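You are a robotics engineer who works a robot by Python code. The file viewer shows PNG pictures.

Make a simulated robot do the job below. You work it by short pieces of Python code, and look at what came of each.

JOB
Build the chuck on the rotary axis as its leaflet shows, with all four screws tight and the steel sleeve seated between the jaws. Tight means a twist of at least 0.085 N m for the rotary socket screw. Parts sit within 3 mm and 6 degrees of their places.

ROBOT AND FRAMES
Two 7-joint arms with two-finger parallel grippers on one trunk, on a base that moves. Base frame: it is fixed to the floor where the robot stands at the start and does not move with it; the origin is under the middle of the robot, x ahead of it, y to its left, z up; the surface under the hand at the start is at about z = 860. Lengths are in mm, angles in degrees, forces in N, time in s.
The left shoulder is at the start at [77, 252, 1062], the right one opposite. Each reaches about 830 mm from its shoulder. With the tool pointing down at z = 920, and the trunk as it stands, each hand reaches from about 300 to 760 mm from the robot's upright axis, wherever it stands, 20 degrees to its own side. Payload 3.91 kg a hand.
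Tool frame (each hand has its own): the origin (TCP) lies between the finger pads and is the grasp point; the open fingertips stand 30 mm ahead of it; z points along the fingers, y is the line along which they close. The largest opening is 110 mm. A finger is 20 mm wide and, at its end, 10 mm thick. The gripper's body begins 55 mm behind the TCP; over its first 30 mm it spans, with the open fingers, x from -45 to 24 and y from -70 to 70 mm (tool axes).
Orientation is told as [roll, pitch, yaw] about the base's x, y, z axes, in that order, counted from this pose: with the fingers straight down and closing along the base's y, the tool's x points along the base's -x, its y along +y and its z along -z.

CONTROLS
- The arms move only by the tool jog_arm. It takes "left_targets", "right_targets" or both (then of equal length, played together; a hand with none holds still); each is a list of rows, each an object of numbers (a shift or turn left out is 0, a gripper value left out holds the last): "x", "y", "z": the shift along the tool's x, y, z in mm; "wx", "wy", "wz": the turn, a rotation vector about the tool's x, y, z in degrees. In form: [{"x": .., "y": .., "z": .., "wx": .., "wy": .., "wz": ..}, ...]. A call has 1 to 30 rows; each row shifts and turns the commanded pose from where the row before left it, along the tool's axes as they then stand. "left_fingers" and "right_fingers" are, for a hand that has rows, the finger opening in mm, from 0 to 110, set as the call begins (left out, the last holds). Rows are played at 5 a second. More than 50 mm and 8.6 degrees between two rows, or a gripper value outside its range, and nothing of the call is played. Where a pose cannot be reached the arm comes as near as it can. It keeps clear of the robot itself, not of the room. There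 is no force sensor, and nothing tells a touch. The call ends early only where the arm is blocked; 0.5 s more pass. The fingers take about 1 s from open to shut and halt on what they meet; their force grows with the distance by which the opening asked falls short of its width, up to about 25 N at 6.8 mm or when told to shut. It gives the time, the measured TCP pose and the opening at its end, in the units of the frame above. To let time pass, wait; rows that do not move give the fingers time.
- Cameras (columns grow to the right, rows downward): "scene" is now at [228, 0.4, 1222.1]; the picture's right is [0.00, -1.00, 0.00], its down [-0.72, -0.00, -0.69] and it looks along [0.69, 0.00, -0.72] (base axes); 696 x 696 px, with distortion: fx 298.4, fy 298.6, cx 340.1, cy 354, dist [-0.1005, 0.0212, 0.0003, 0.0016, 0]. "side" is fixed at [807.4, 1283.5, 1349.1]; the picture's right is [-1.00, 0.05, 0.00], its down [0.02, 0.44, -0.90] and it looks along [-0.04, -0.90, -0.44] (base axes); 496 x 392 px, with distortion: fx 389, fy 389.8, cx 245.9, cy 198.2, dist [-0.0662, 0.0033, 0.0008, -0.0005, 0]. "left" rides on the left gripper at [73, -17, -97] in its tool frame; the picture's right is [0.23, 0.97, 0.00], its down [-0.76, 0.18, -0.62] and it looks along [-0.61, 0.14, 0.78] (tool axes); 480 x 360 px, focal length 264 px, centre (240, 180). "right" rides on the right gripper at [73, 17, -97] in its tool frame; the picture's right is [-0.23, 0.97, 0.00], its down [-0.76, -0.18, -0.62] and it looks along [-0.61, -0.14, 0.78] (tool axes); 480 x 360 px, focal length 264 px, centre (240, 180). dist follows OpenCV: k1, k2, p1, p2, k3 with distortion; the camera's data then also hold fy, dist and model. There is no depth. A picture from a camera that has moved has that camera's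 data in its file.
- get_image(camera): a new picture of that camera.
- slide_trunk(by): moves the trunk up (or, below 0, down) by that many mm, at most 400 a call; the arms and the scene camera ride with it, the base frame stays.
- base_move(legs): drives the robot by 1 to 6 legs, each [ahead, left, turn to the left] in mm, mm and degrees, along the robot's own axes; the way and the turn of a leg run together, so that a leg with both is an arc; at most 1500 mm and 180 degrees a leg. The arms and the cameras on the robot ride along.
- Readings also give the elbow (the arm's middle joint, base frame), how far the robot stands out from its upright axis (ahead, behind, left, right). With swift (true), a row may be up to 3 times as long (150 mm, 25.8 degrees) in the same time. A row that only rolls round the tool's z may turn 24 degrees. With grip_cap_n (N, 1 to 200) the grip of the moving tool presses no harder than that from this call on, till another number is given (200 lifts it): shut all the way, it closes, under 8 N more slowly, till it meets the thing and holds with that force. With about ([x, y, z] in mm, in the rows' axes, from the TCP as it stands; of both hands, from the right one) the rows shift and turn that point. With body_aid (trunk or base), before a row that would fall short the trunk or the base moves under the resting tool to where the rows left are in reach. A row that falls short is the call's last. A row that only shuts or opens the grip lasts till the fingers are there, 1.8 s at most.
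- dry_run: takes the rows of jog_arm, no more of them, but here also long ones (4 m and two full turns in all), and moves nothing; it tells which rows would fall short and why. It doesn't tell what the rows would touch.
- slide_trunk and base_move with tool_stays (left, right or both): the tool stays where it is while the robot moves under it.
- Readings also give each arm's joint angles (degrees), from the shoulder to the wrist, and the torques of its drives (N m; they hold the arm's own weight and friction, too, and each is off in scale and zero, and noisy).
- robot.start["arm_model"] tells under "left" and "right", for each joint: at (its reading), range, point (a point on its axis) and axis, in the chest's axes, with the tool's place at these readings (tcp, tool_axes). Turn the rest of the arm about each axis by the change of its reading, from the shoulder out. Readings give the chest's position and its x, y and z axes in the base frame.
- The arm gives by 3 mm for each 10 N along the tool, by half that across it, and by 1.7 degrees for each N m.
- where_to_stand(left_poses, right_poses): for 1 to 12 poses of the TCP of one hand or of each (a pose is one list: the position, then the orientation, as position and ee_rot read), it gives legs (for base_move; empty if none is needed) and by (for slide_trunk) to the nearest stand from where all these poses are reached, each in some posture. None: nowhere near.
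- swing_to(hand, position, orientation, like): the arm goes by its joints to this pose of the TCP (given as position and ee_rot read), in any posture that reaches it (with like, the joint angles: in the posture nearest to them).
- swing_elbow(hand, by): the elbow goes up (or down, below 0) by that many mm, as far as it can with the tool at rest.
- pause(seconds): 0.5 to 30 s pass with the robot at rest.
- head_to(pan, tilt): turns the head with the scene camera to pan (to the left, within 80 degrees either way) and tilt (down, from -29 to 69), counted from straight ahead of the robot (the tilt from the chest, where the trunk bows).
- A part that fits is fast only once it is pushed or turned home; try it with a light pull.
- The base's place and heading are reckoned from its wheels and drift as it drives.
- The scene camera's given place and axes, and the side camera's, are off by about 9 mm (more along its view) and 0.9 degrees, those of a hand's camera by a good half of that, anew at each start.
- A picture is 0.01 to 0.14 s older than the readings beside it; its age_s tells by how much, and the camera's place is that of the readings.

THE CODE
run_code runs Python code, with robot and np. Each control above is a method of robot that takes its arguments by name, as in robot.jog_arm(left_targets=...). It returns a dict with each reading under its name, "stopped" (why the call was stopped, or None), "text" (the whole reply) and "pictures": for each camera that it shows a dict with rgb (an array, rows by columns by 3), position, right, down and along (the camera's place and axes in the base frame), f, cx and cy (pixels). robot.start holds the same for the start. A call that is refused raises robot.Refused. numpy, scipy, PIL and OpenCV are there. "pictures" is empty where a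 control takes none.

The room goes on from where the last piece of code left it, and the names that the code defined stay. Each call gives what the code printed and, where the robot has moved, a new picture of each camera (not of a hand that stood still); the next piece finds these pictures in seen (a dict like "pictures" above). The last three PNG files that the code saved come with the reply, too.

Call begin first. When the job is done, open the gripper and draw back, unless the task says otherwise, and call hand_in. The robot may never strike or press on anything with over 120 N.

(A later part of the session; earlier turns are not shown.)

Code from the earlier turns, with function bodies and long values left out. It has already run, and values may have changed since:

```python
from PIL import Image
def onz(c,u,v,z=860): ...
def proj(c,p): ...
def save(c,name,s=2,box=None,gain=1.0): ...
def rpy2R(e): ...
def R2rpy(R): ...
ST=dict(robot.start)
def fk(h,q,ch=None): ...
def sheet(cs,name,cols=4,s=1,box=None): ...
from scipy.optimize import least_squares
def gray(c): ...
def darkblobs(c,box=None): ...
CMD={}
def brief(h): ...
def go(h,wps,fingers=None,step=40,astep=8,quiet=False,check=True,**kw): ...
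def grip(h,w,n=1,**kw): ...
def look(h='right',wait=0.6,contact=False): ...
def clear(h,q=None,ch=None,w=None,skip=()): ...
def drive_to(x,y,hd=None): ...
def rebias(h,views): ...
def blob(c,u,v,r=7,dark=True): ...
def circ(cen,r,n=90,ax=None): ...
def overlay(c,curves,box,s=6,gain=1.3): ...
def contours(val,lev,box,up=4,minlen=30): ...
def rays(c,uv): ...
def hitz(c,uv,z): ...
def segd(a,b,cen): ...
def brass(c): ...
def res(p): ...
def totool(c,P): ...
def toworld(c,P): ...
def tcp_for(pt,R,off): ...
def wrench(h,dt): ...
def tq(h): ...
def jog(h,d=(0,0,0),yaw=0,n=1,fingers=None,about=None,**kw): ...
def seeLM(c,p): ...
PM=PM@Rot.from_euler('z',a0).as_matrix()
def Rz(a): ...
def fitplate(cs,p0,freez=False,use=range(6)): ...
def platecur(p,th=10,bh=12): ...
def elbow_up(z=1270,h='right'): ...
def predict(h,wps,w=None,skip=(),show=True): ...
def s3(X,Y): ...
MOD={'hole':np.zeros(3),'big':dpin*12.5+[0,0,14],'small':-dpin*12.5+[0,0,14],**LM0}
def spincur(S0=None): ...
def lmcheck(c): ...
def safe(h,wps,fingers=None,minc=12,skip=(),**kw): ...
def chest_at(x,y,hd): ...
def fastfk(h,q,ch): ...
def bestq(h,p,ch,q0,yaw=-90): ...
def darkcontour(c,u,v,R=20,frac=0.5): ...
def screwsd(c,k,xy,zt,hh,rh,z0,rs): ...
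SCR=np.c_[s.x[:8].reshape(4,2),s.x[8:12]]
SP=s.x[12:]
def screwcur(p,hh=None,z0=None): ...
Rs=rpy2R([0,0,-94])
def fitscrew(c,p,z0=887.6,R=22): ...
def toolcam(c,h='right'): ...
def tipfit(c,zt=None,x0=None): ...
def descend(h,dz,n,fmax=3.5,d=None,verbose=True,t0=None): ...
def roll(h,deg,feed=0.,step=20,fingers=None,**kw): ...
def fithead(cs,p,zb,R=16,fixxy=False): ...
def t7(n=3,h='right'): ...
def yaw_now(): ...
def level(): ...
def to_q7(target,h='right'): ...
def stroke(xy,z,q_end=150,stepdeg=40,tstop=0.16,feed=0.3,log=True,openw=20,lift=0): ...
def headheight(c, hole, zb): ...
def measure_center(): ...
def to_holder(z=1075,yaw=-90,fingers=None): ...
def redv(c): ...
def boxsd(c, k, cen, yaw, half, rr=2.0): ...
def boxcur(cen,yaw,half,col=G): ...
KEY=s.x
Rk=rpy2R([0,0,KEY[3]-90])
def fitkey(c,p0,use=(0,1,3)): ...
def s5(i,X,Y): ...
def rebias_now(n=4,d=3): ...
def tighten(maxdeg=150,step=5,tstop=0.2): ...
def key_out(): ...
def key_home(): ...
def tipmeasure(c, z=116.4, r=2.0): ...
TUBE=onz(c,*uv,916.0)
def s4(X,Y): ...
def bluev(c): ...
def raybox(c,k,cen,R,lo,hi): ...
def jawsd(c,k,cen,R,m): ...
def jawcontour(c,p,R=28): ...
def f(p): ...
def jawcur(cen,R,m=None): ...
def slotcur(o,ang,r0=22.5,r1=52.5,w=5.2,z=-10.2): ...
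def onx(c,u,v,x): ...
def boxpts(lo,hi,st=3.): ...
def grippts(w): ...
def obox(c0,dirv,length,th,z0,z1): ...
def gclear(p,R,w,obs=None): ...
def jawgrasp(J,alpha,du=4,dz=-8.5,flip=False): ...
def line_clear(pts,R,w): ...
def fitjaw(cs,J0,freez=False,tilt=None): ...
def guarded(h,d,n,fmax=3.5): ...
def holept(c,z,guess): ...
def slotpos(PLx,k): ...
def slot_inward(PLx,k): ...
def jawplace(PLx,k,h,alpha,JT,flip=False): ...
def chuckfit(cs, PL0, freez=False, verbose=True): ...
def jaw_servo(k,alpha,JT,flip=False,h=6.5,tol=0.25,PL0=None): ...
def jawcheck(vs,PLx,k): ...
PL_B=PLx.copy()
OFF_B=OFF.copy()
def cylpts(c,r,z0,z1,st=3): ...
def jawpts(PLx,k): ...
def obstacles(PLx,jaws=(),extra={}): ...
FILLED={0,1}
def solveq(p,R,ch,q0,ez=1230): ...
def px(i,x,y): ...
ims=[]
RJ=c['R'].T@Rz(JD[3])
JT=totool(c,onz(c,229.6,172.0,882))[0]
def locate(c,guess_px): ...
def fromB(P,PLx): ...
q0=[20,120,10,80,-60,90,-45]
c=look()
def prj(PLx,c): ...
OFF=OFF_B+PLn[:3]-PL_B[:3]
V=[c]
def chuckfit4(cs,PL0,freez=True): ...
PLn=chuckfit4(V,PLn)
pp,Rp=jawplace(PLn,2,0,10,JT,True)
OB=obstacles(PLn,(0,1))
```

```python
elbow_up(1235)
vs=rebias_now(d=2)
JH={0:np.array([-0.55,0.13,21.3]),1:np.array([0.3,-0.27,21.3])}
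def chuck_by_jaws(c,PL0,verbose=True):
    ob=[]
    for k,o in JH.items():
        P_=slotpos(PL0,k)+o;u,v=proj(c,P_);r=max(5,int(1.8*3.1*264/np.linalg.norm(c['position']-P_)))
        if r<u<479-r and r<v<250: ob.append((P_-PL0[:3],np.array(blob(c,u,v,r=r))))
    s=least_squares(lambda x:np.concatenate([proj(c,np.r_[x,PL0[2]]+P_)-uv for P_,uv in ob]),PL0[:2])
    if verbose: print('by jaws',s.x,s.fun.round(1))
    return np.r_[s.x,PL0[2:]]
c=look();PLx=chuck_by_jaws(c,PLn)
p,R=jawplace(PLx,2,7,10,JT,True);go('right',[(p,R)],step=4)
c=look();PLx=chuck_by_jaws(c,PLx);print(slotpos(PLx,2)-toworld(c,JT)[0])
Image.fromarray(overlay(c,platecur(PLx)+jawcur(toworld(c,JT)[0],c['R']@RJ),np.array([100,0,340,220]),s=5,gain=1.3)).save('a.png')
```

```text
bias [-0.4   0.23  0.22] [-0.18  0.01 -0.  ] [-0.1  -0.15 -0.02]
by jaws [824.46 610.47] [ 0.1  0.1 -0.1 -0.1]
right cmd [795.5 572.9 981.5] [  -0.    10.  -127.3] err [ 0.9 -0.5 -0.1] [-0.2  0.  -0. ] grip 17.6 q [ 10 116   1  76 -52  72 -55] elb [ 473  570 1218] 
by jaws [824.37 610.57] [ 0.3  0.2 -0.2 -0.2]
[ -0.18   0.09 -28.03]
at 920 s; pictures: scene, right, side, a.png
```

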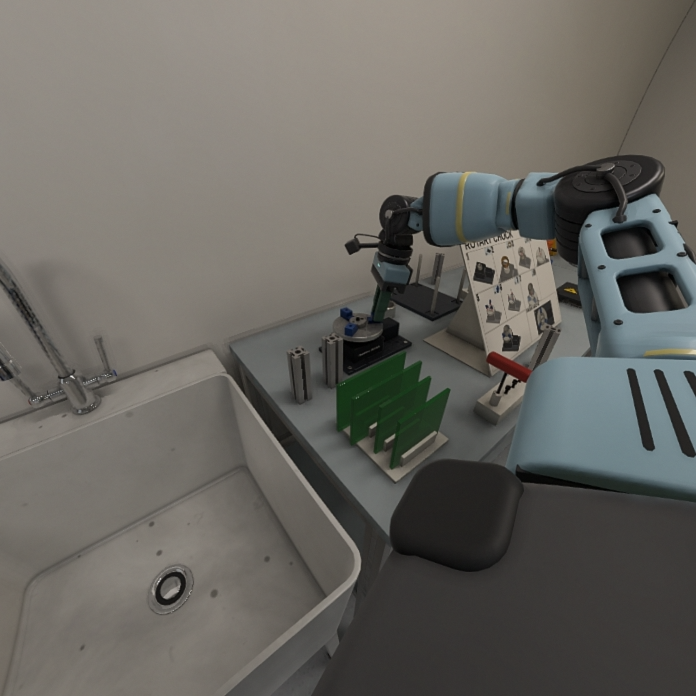

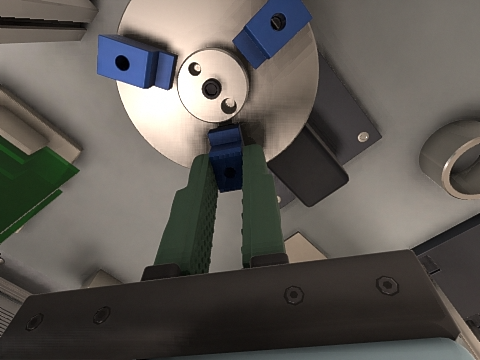

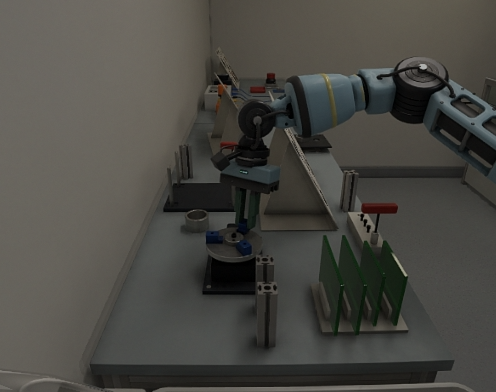

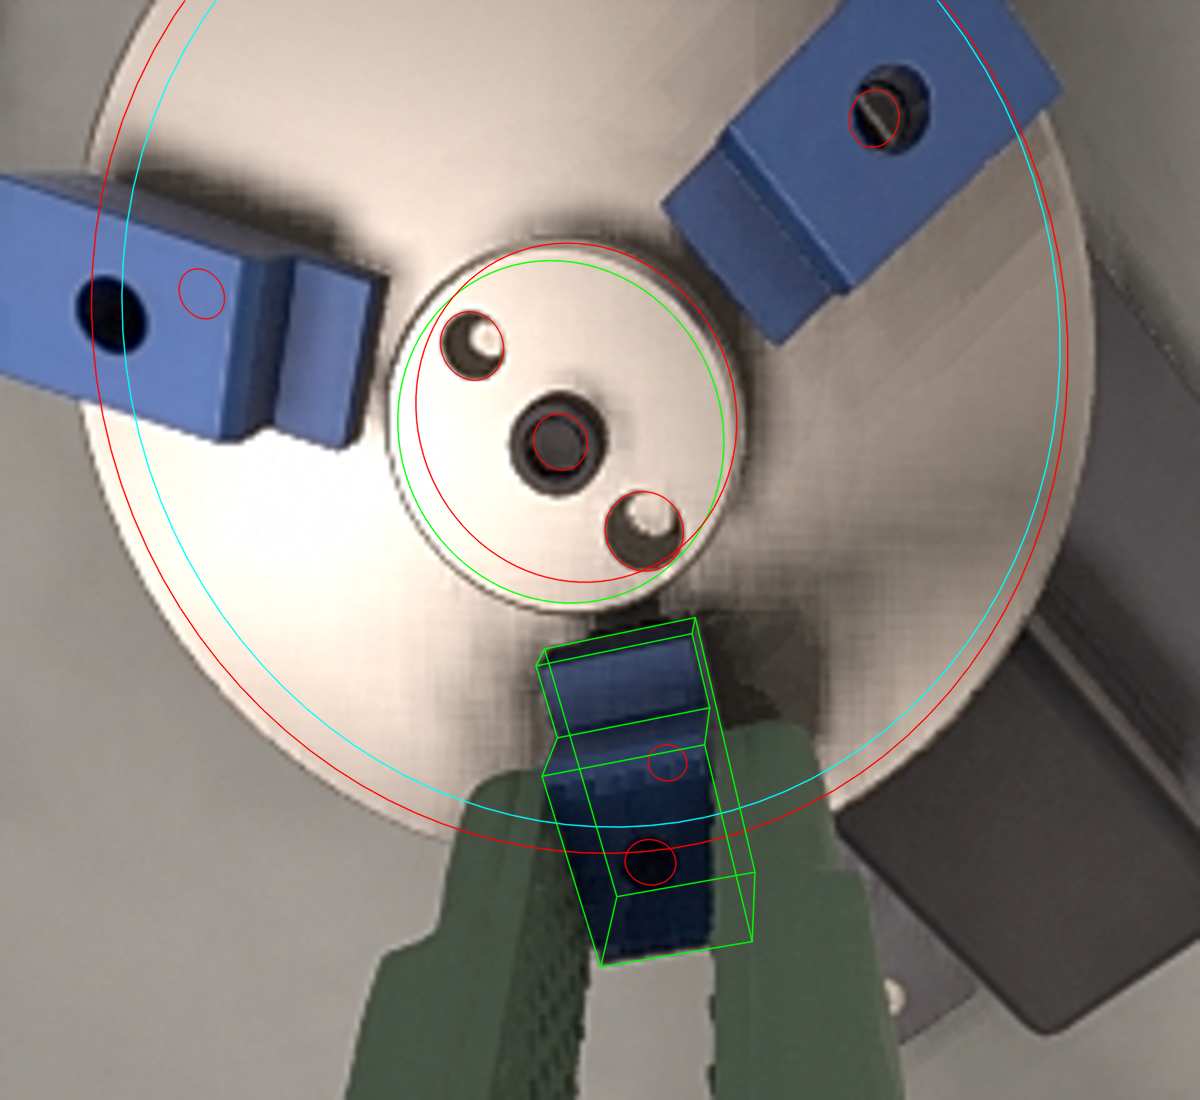

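```python
o=descend('right',1,11)
c=look(contact=True);PLy=chuck_by_jaws(c,PLx);print(slotpos(PLy,2)-toworld(c,JT)[0])
Image.fromarray(overlay(c,jawcur(toworld(c,JT)[0],c['R']@RJ),np.array([100,0,340,220]),s=4,gain=1.3)).save('a.png')
```

```text
z980.5 ez0.4 F(0.0 0.0 0.0) | z979.5 ez1.0 F(0.0 -0.2 0.1) | z978.5 ez0.8 F(-0.4 -0.1 -0.1) | z977.5 ez-0.8 F(-0.7 -0.1 0.1) | z976.5 ez0.1 F(-0.4 -0.7 0.9) | z975.5 ez0.7 F(-1.6 -0.5 -0.3) | z974.5 ez1.6 F(1.5 -0.3 -2.2) | z973.5 ez2.6 F(-0.1 -0.0 -4.0) | contact

by jaws [824.74 610.42] [ 0.2 -0.  -0.2 -0. ]
[ -0.26   0.4  -22.33]
at 924 s; pictures: scene, right, side, a.png
```

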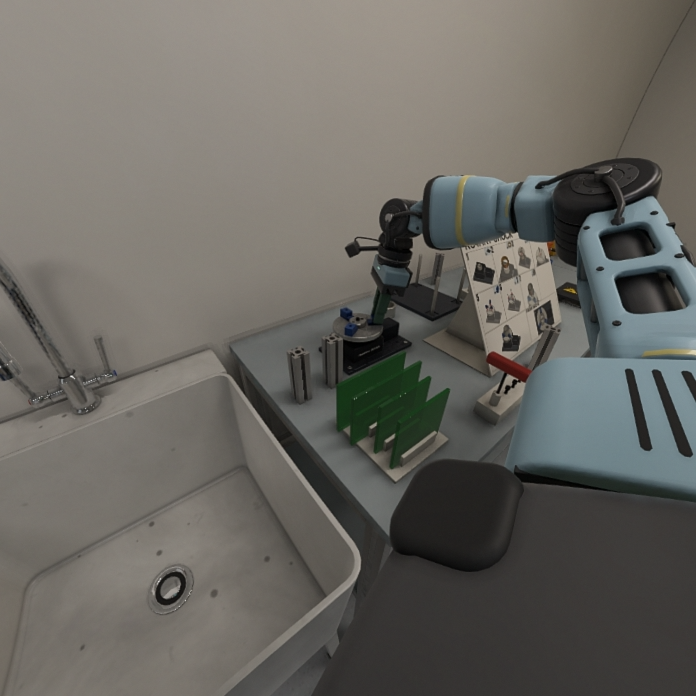

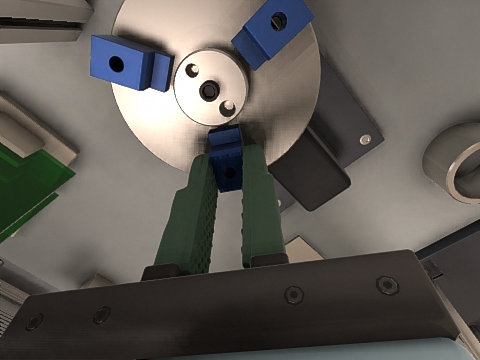

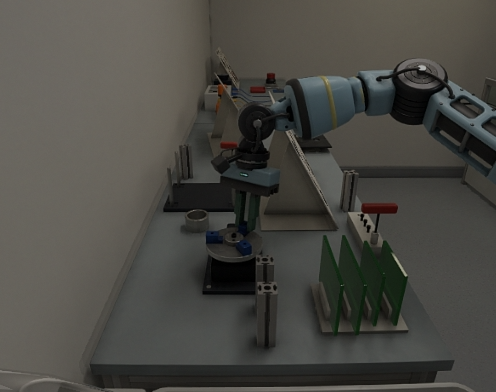

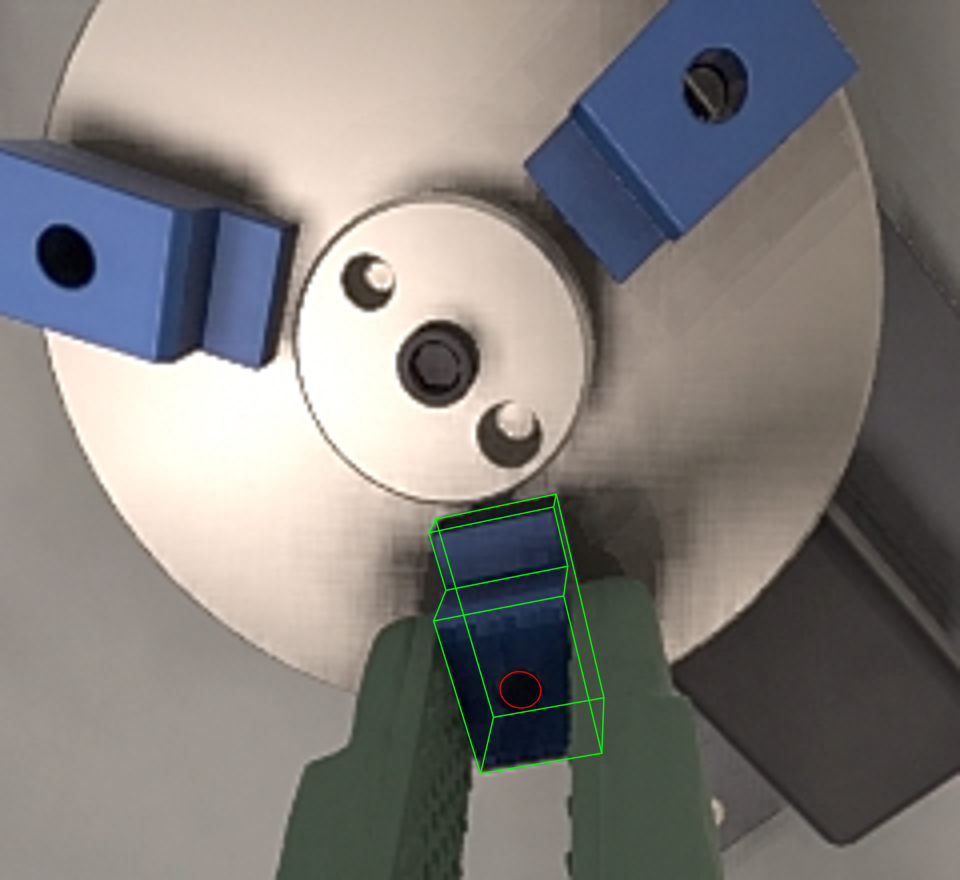

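```python
jog('right',[0,0,1.5]);print(grip('right',21),grip('right',30))
jog('right',[0,0,12],n=4);jog('right',[0,0,25],n=2)
FILLED={0,1,2}
camT=toolcam(c)['position'];print(camT)
DV=[]
Rv=rpy2R([0,15,-110])
for k in(2,0,1):
    cp=slotpos(PLx,k)+[0,0,185];p=cp-Rv@camT
    safe('right',[(p,Rv)],fingers=80,step=15,minc=15,quiet=True);DV.append(look())
safe('right',[([800,630,1035],[0,0,-50])],step=15,minc=15,quiet=True);DV.append(look())
safe('right',[([810,610,1035],[0,0,-150])],step=15,minc=15,quiet=True);DV.append(look())
rebias('right',DV)
PLn=chuckfit4(DV,PLx)
JW={}
for k in range(3): JW[k]=jawcheck(DV,PLn,k)
ims=[]
for c,k in zip(DV,(2,0,1)):
    s=slotpos(PLn,k);u,v=proj(c,s+[0,0,21]);b=np.array([u-12,v-12,u+12,v+12]).astype(int)
    ims.append(overlay(c,[(circ(s,2.5),(255,0,0))],b,s=22,gain=2.2))
Image.fromarray(np.hstack(ims)).save('a.png');sheet(DV,'b.png',cols=3)
```

```text
21.4 30.4
[ 84.3   27.2  -96.05]
TOO NEAR {'leaf1': (13, 'fore')}
Traceback (most recent call last):
  File "code162", line 9, in <module>
    safe('right',[(p,Rv)],fingers=80,step=15,minc=15,quiet=True);DV.append(look())
    ~~~~^^^^^^^^^^^^^^^^^^^^^^^^^^^^^^^^^^^^^^^^^^^^^^^^^^^^^^^^
  File "code65", line 5, in safe
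    if bad: print('TOO NEAR',bad);raise RuntimeError('near')
                                  ^^^^^^^^^^^^^^^^^^^^^^^^^^
RuntimeError: near
at 927 s; pictures: scene, right, side
```

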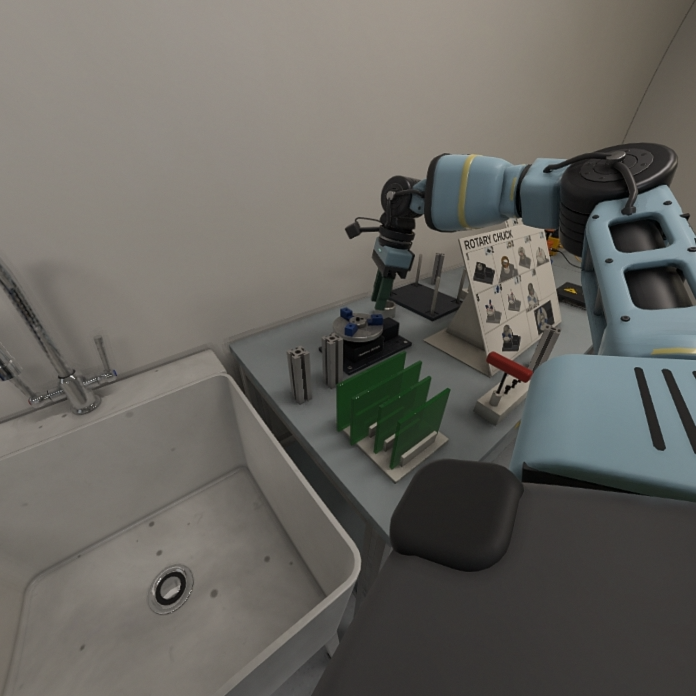

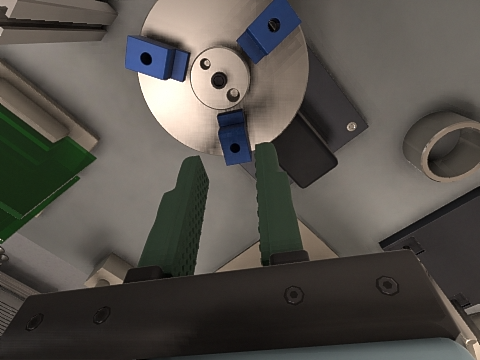

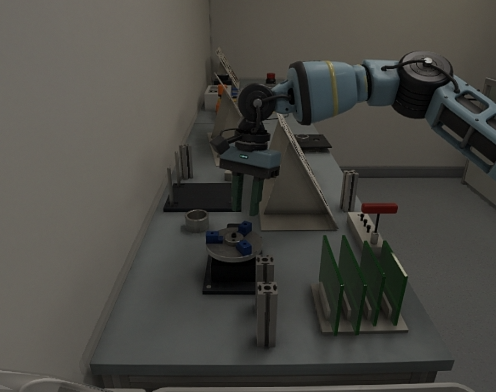

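```python
DV=[]
Rv=rpy2R([0,15,-175])
for k in(2,0,1):
    cp=slotpos(PLx,k)+[0,0,200];p=cp-Rv@camT
    safe('right',[(p,Rv)],fingers=80,step=15,minc=20,quiet=True);DV.append(look())
safe('right',[([800,630,1035],[0,0,-110])],step=15,minc=20,quiet=True);DV.append(look())
safe('right',[([800,630,1035],[0,0,-40])],step=15,minc=20,quiet=True);DV.append(look())
rebias('right',DV)
PLn=chuckfit4(DV,PLx)
JW={}
for k in range(3):
    try: JW[k]=jawcheck([c for c in DV if 10<proj(c,slotpos(PLn,k)+[0,0,21])[1]<240],PLn,k)
    except Exception as e: print(e)
ims=[]
for c,k in zip(DV,(2,0,1)):
    s=slotpos(PLn,k);u,v=proj(c,s+[0,0,21]);b=np.array([u-12,v-12,u+12,v+12]).astype(int)
    ims.append(overlay(c,[(circ(s,2.5),(255,0,0))],b,s=22,gain=2.2))
Image.fromarray(np.hstack(ims)).save('a.png');sheet(DV,'b.png',cols=3)
```

```text
TOO NEAR {'post1': (16, 'finger')}
Traceback (most recent call last):
  File "code163", line 5, in <module>
    safe('right',[(p,Rv)],fingers=80,step=15,minc=20,quiet=True);DV.append(look())
    ~~~~^^^^^^^^^^^^^^^^^^^^^^^^^^^^^^^^^^^^^^^^^^^^^^^^^^^^^^^^
  File "code65", line 5, in safe
    if bad: print('TOO NEAR',bad);raise RuntimeError('near')
                                  ^^^^^^^^^^^^^^^^^^^^^^^^^^
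RuntimeError: near
at 930 s; pictures: scene, right, side
```

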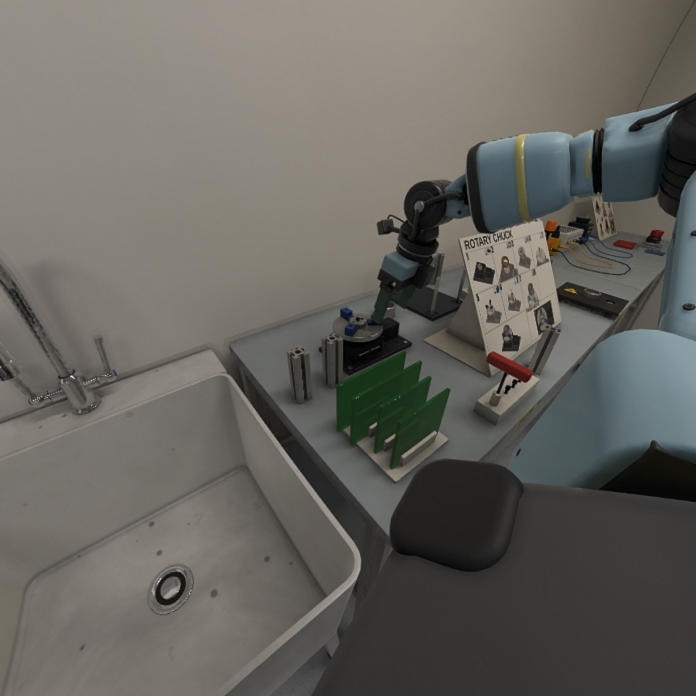

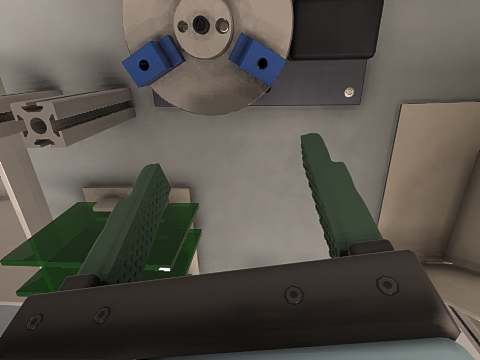

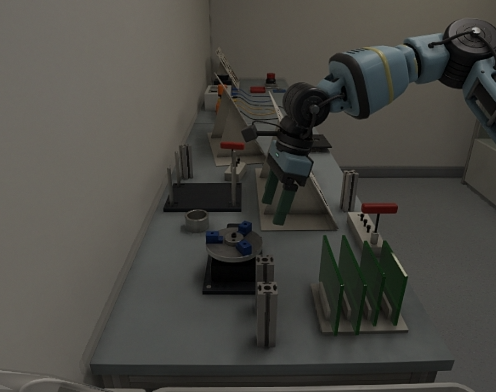

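```python
for k in(0,1):
    cp=slotpos(PLx,k)+[0,0,215];p=cp-Rv@camT
    safe('right',[(p,Rv)],fingers=50,step=15,minc=20,quiet=True);DV.append(look())
safe('right',[([800,630,1035],[0,0,-110])],fingers=80,step=15,minc=20,quiet=True);DV.append(look())
safe('right',[([800,630,1035],[0,0,-40])],step=15,minc=20,quiet=True);DV.append(look())
rebias('right',DV)
PLn=chuckfit4(DV,PLx)
JW={}
for k in range(3):
    try: JW[k]=jawcheck([c for c in DV if 10<proj(c,slotpos(PLn,k)+[0,0,21])[1]<240],PLn,k)
    except Exception as e: print(e)
ims=[]
for c,k in zip(DV,(2,0,1)):
    s=slotpos(PLn,k);u,v=proj(c,s+[0,0,21]);b=np.array([u-12,v-12,u+12,v+12]).astype(int)
    ims.append(overlay(c,[],b,s=22,gain=2.4))
Image.fromarray(np.hstack(ims)).save('a.png');sheet(DV,'b.png',cols=3)
```

```text
bias [ 0.54 -0.17 -0.41] [ 0.11  0.01 -0.14] [-0.03 -0.04  0.16]
chuck [824.57 610.83 947.76 -97.36] [('h0', [-0.6, -0.9]), ('h2', [0.0, -0.7]), ('FR', [0.1, -0.3]), ('h0', [0.4, -0.3]), ('FL', [0.2, -0.2]), ('FR', [0.8, 0.0]), ('h0', [0.0, 0.4]), ('FR', [0.1, 0.2]), ('BL', [-0.1, 0.9]), ('BR', [0.2, 0.1]), ('h0', [-0.5, -0.3]), ('h2', [-0.3, -0.3]), ('FL', [-0.5, -0.0]), ('BR', [-0.7, 0.1]), ('h0', [-0.2, -0.4]), ('h2', [-0.3, -0.3]), ('FL', [0.4, 0.9]), ('FR', [-0.2, 0.1]), ('BL', [-0.6, 0.1])]
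jaw 0 hole - slot [-0.58  0.2  21.89] [array([-0.7, -0.7]), array([ 0.5, -0.6]), array([0.3, 0.2]), array([-0.4, -0.2]), array([-0.4, -0.4])]
jaw 1 hole - slot [ 0.26 -0.1  22.56] [array([-0.2, -0.2]), array([-0.1, -0.1]), array([-0.2,  0.2])]
jaw 2 hole - slot [-0.02 -0.52 22.26] [array([-0.6, -0.6]), array([ 0.9, -0.6]), array([0.2, 0.2]), array([-0.3, -0.2]), array([-0.3, -0.4])]
at 940 s; pictures: scene, right, side, a.png, b.png
```

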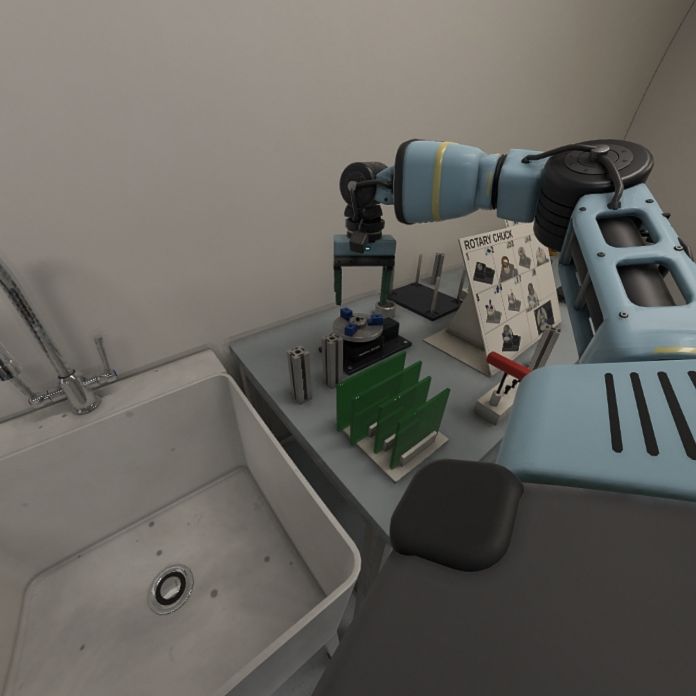

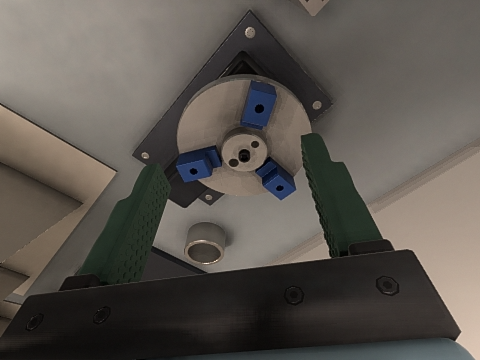

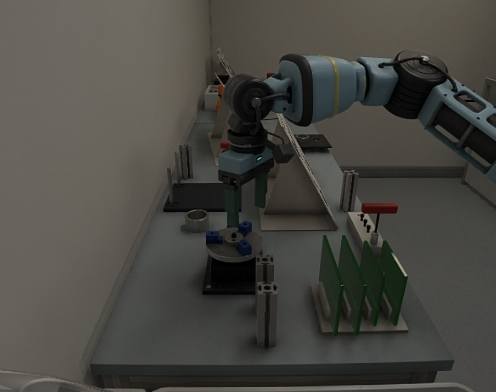

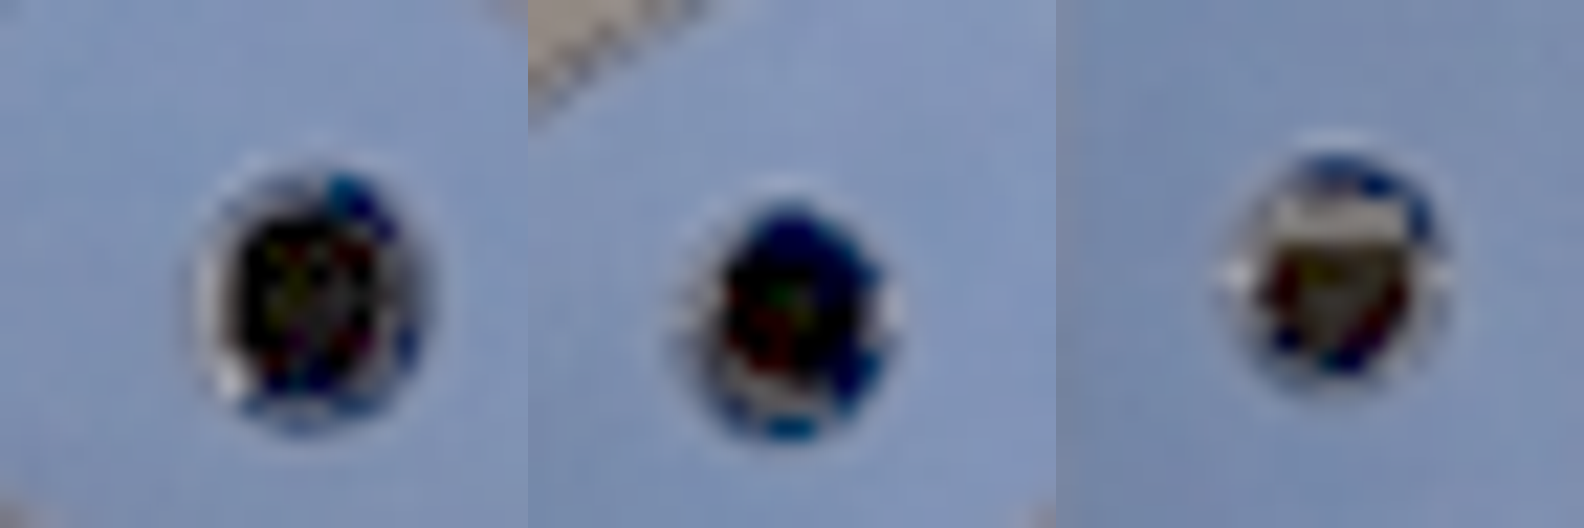

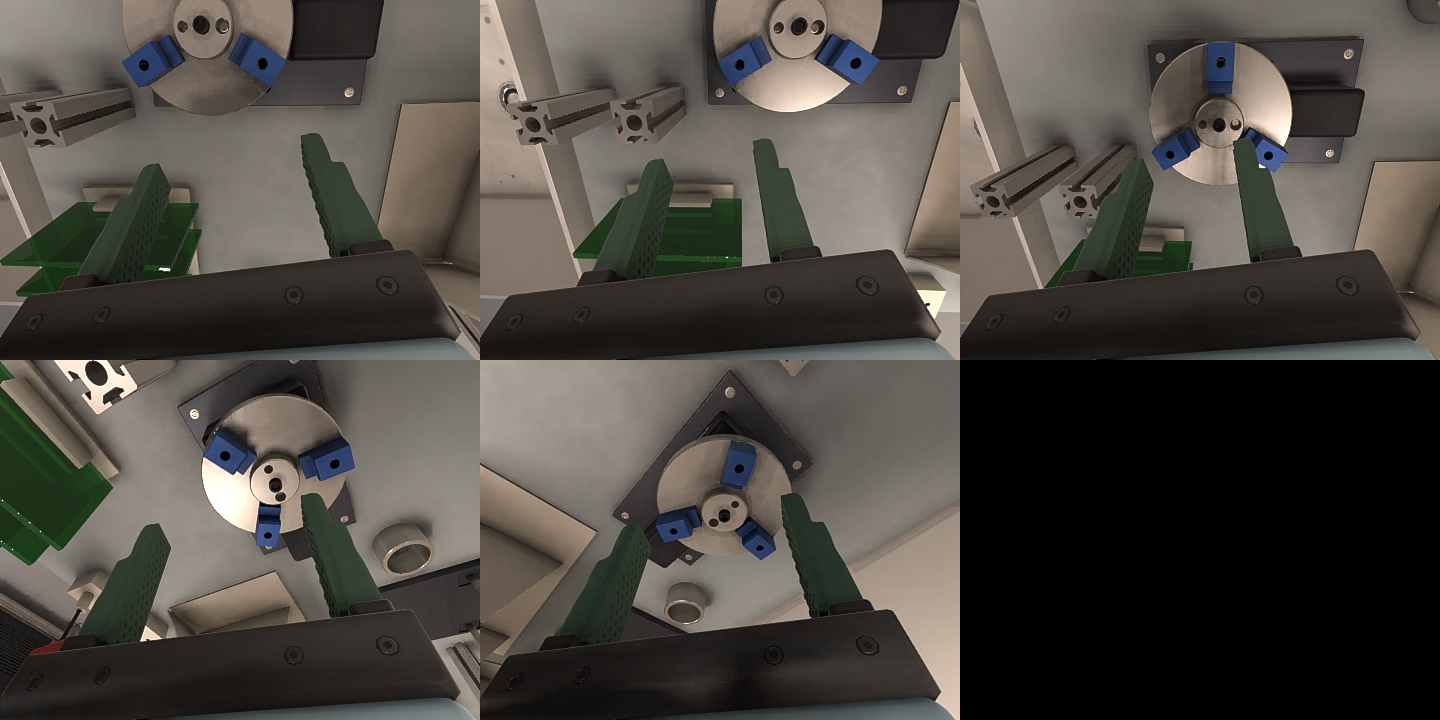

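```python
PLn[2]=948.0
def B(p): return fromB(p,PLn)+[0,0,PL_B[2]-PLn[2]]
DY=PLn[3]-PL_B[3];print(DY,R2rpy(Rs),R2rpy(Rk),SCR,SP,KEY)
SCR_B=np.array(SCR).copy();KEY_B=np.array(KEY).copy();TUBE_B=TUBE.copy()
Rs=rpy2R([0,0,-94+DY]);Rk=rpy2R([0,0,-94.3+DY])
OFF=OFF_B+(B([650,600,900])-[650,600,900]);print(OFF)
def to_holder(z=1075,fingers=None,end=(505,560),skip=()):
    safe('right',[(B([730,640,z]),Rs)],fingers=fingers,quiet=True,step=30,skip=skip);elbow_up(1295)
    safe('right',[(B([610,610,z]),Rs)],quiet=True,step=30,skip=skip);elbow_up(1290)
    safe('right',[(B([*end,z]),Rs)],step=30,skip=skip)
to_holder(1050,fingers=80,end=(505,545))
HV=[look()]
safe('right',[(B([530,500,1020]),Rs)],step=20,quiet=True);HV.append(look())
safe('right',[(B([500,505,1000]),Rs)],step=20,quiet=True);HV.append(look())
rebias('right',HV)
ims=[overlay(c,[(B(s[:3]),(255,0,0)) for s in SCR_B[:3]]+[(B(TUBE_B),(0,255,0))],np.array([100,0,380,240]),s=2.3,gain=1.3) for c in HV]
Image.fromarray(np.hstack(ims)).save('a.png')
```

```text
-1.5034503208452605 [  0.   0. -94.] [  0.     0.   -94.27] [[502.   540.57 904.38]
 [499.83 512.71 904.36]
 [497.76 484.83 904.42]
 [495.65 456.89 904.35]] [  5.33   4.61 887.6    3.13] [504.83 587.08 973.73  -4.27  37.18   8.47   8.77]
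[ 22.16 -12.16   0.  ]
right cmd [ 507.3  529.7 1050. ] [  0.    0.  -95.5] err [ 1.  -0.5 -0.5] [-0.1 -0.3  0.1] grip 80.2 q [ 89 138 -56 116 -65  89 -87] elb [ 203  573 1229] 
bias [ 0.07 -0.53 -0.18] [-0.12 -0.19  0.07] [-0.2  -0.1  -0.07]
at 949 s; pictures: scene, right, side, a.png
```

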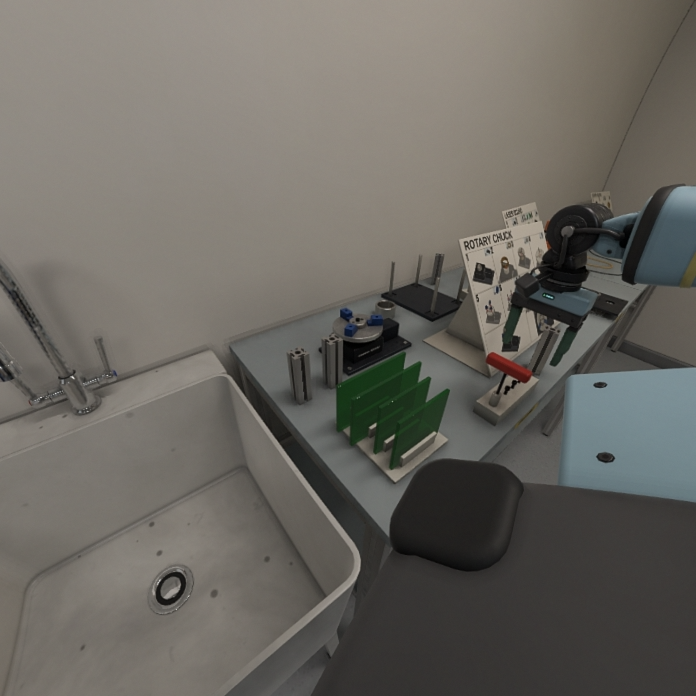

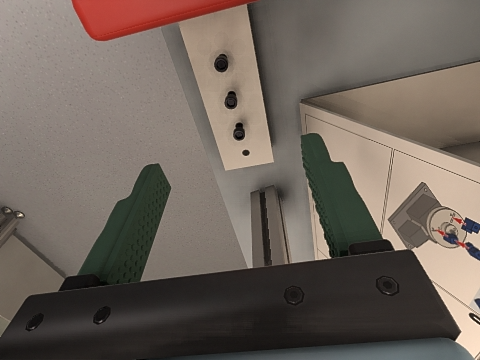

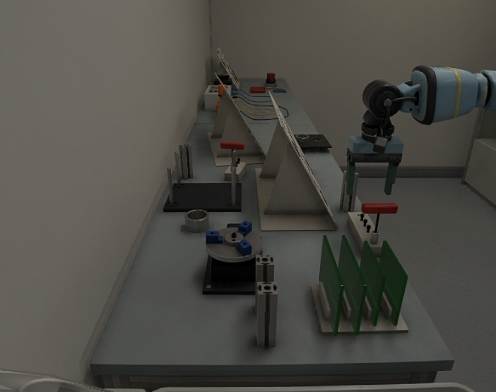

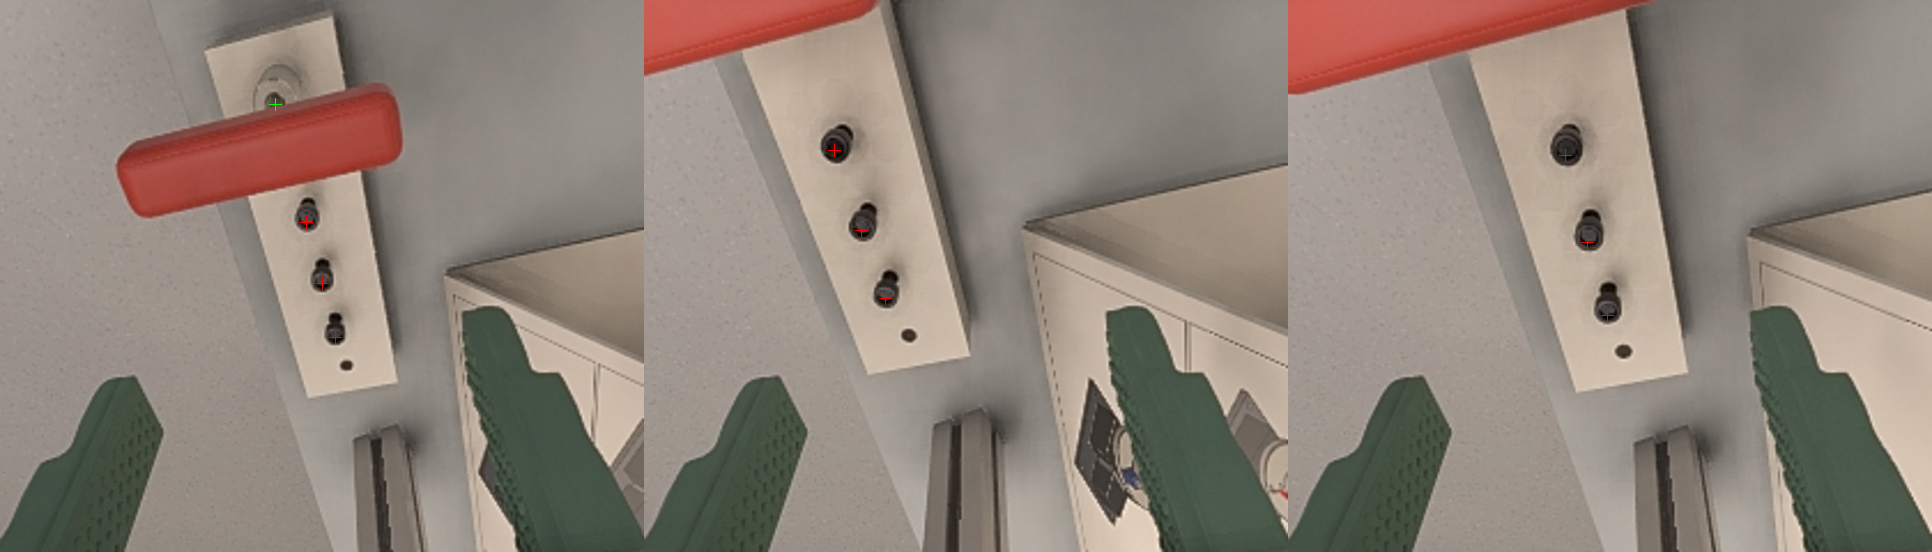

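```python
SCRn=[]
for s in SCR_B[:3]:
    f=[fitscrew(c,B(s),R=14) for c in HV[1:]];print([(x[0].round(1),round(x[1],2)) for x in f],B(s).round(1));SCRn.append(np.mean([x[0] for x in f],0))
def hover_screw(i):
    s=SCRn[i]
    safe('right',[([*s[:2],1000],Rs)],fingers=34,step=15,skip=['key'],quiet=True)
    safe('right',[([*s[:2],960],Rs),([*s[:2],938],Rs)],step=8,skip=['key'],quiet=True)
    print('key clearance',clear('right')['key'])
    rebias_now(d=2)
    for it in range(3):
        c=look();f,r=fitscrew(c,s,R=20);d=f-toworld(c,[0,0,c['P'][2]-s[2]])[0];print('screw',f.round(2),round(r,2),'off',d[:2].round(2),'R',R2rpy(c['R']).round(1))
        if np.linalg.norm(d[:2])<0.35: break
        jog('right',[d[0],d[1],2]);jog('right',[0,0,-2])
    u,v=proj(c,f);Image.fromarray(overlay(c,screwcur(f),np.array([u-40,v-45,u+40,v+35]).astype(int),s=9,gain=1.6)).save('a.png')
    return f
f=hover_screw(2);brief('right')
```

```text
[(array([504.7, 526. , 904.4]), np.float64(0.08)), (array([505.3, 526.7, 904.4]), np.float64(0.05))] [504.2 525.4 904.4]
[(array([501.7, 498.3, 904.4]), np.float64(0.1)), (array([502.3, 499. , 904.4]), np.float64(0.07))] [501.3 497.6 904.4]
[(array([498.9, 470.6, 904.4]), np.float64(0.11)), (array([499.4, 471.2, 904.4]), np.float64(0.07))] [498.5 469.8 904.4]
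key clearance (29, 'cam')
bias [ 0.16 -0.46  0.23] [0.1  0.04 0.2 ] [ 0.05  0.1  -0.2 ]
screw [498.53 470.28 904.42] 0.05 off [-0.69 -0.11] R [ -0.1   0.1 -95.3]
screw [498.9  470.22 904.42] 0.08 off [ 0.46 -0.24] R [ -0.1   0.1 -95.3]
screw [498.79 470.69 904.42] 0.06 off [-0.16  0.67] R [ -0.1   0.1 -95.3]
right cmd [498.9 470.8 938.2] [ -0.    0.1 -95.3] err [ 1.2  0.8 -0.9] [0. 0. 0.] grip 33.9 q [ 92 134 -78 111 -75  76 -95] elb [ 208  555 1199]
at 959 s; pictures: scene, right, side, a.png
```

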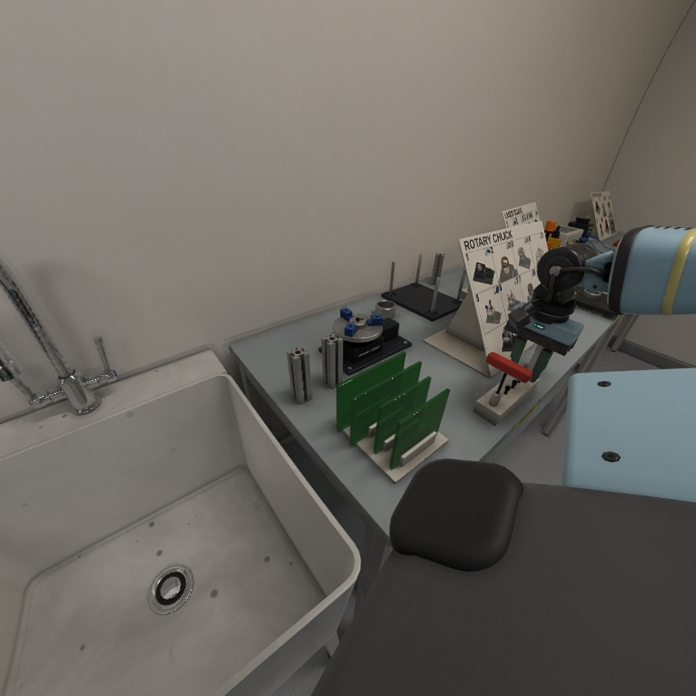

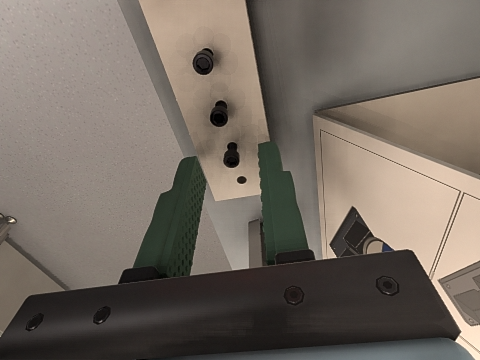

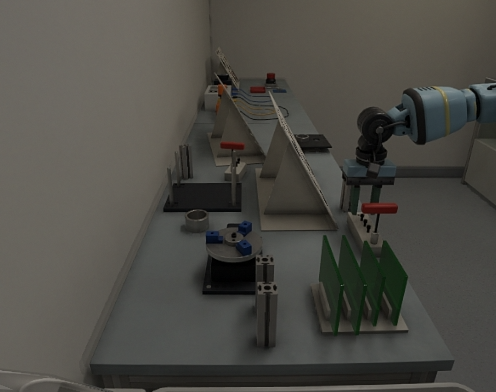

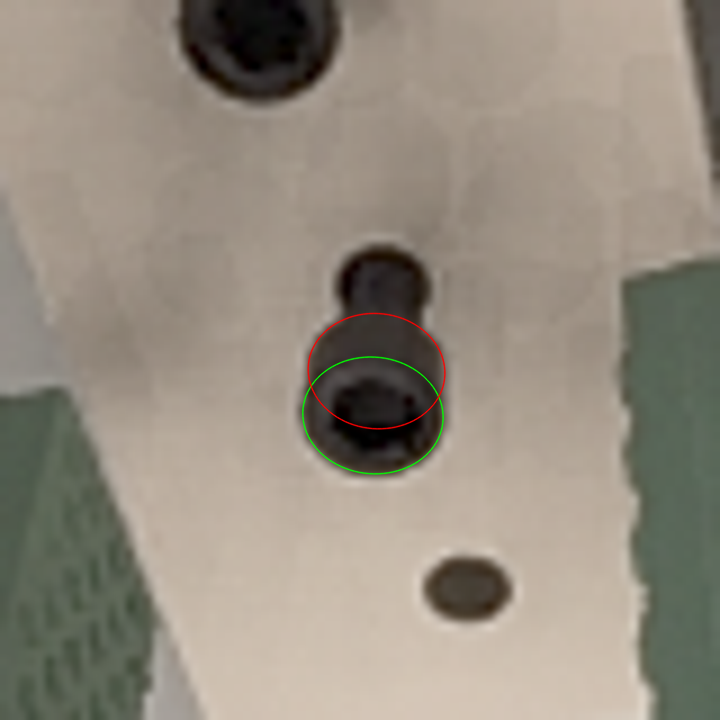

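```python
def take_screw(xy):
    go('right',[([*xy,935],Rs)],fingers=20,step=3,quiet=True,check=False)
    assert guarded('right',[0,0,-8],4)
    c=look();f,r=fitscrew(c,np.r_[xy,904.4],R=20);print('in tool',totool(c,f).round(2),round(r,2))
    print(grip('right',13),grip('right',0,n=3))
    assert guarded('right',[0,0,24],8)
    c1=look()
    go('right',[([*xy,1010],Rs)],step=12,quiet=True,check=False)
    c2=look();ct=toolcam(c2)
    cur=[(circ([0,0,22.6],4.5),(0,255,0)),(circ([0,0,53.6],2.5),(255,0,0))]
    Image.fromarray(np.hstack([overlay(toolcam(cc),cur,np.array([195,115,265,200]),s=9,gain=1.8) for cc in(c1,c2)])).save('a.png')
    print(ST['right_grip_width']);return c1,c2
c1,c2=take_screw([498.75,470.45])
```

```text
[-0.3  1.4  0.4] [-0.1 -0.3  0.1] [ 0.1 -0.1 -0.8] 
in tool [[ 0.02 -0.04 22.57]] 0.17
12.9 9.1
[ 0.5 -0.6 -0.5] [-0.2  0.1  0.2] [-0.  -0.1 -0.4] [-0.   0.2 -0. ] [ 0.2 -0.4  0.2] [-0.2  0.2 -0.2] [-0.7  1.4 -0. ] 
9.1
at 971 s; pictures: scene, right, side, a.png
```

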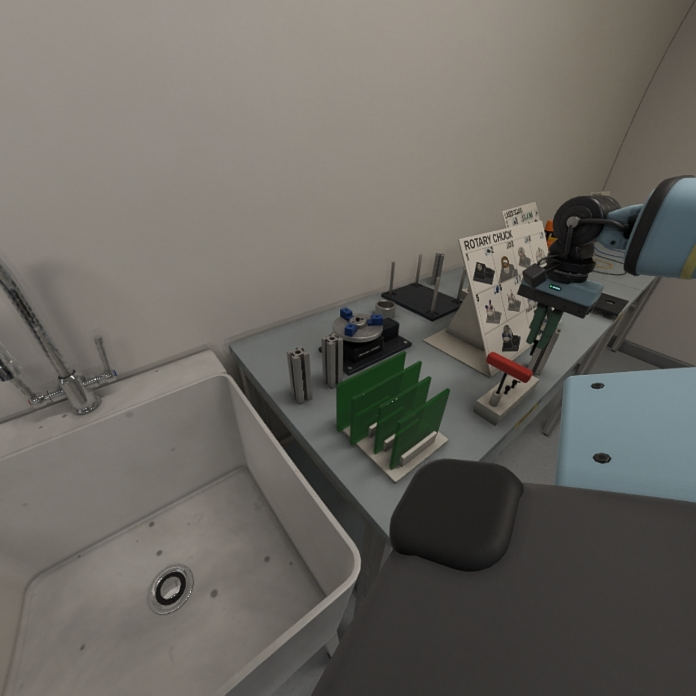

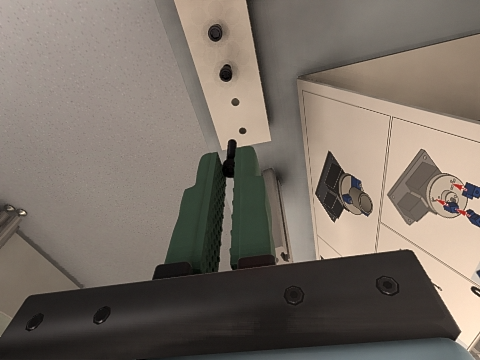

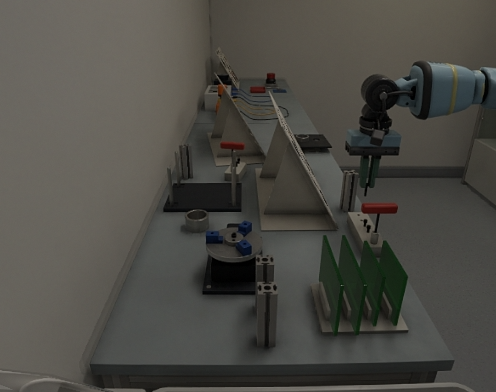

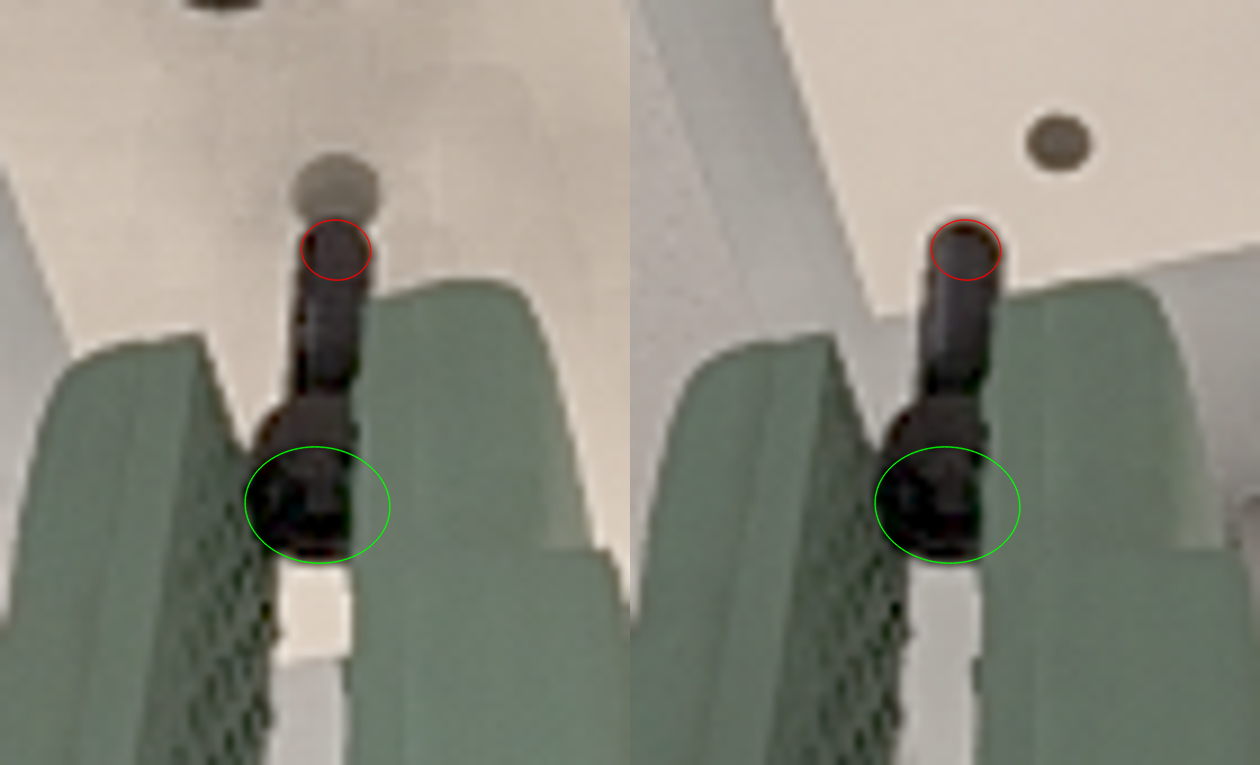

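```python
STIP=np.array([0,0,53.6])
def to_chuck(xy,z,yaw=-40,skip=()):
    p=CMD['right'][0]
    safe('right',[([*p[:2],1075],Rs),(B([505,560,1075]),Rs),(B([610,610,1075]),Rs)],quiet=True,step=30,skip=skip);elbow_up(1280)
    safe('right',[(B([730,640,1075]),Rs)],quiet=True,step=30,skip=skip);elbow_up(1265)
    safe('right',[([*xy,z+25],[0,0,yaw]),([*xy,z],[0,0,yaw])],step=20,skip=skip)
def aim_screw(k):
    off=(JW[k]-slotpos(PLn,k))[:2]*0.5;zt=slotpos(PLn,k)[2]+22
    rebias_now(d=2);go('right',[(CMD['right'][0],level())],quiet=True,check=False);est=[]
    for it in range(3):
        c=look();uv=blob(c,*proj(c,JW[k]),r=6);h=onz(c,*uv,zt);est.append(h[:2]);d=h[:2]-off-toworld(c,STIP)[0][:2];print('hole',h.round(2),'off',d.round(2),'R',R2rpy(c['R']).round(1))
        tgt=np.mean(est,0)-off-(CMD['right'][1]@STIP)[:2]
        jog('right',[*(tgt-CMD['right'][0][:2]),2]);jog('right',[0,0,-2])
    u,v=proj(c,h);Image.fromarray(overlay(c,[(circ(h,3.1),(0,255,0)),(circ(toworld(c,STIP)[0],2.5),(255,0,0))],np.array([u-40,v-35,u+40,v+45]).astype(int),s=9,gain=1.6)).save('a.png')
    brief('right');return tgt
k=1
to_chuck(JW[k][:2],1026,yaw=-45)
tgt=aim_screw(k)
```

```text
right cmd [ 867.5  605.2 1026. ] [  0.   0. -45.] err [ 3.4 -1.1 -1. ] [ 0.1  0.2 -0.7] grip 9.1 q [ -17  130   24   52  -51   85 -138] elb [ 564  646 1222] 
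bias [ 1.23 -1.86 -0.66] [ 0.05  0.19 -0.7 ] [0.1  0.18 0.7 ]
hole [867.12 604.54 955.84] off [-1.4   1.25] R [ -0.1   0.2 -45.7]
hole [867.01 604.79 955.84] off [-0.01  0.11] R [ -0.1   0.2 -45.7]
hole [867.07 605.18 955.84] off [0.01 0.23] R [ -0.1   0.2 -45.7]
right cmd [ 866.9  604.9 1025.3] [  0.    0.  -45.7] err [-1.6  0.3 -0.5] [0.1 0.2 0. ] grip 9.1 q [ -16  130   24   53  -51   84 -137] elb [ 561  645 1230]
at 985 s; pictures: scene, right, side, a.png
```

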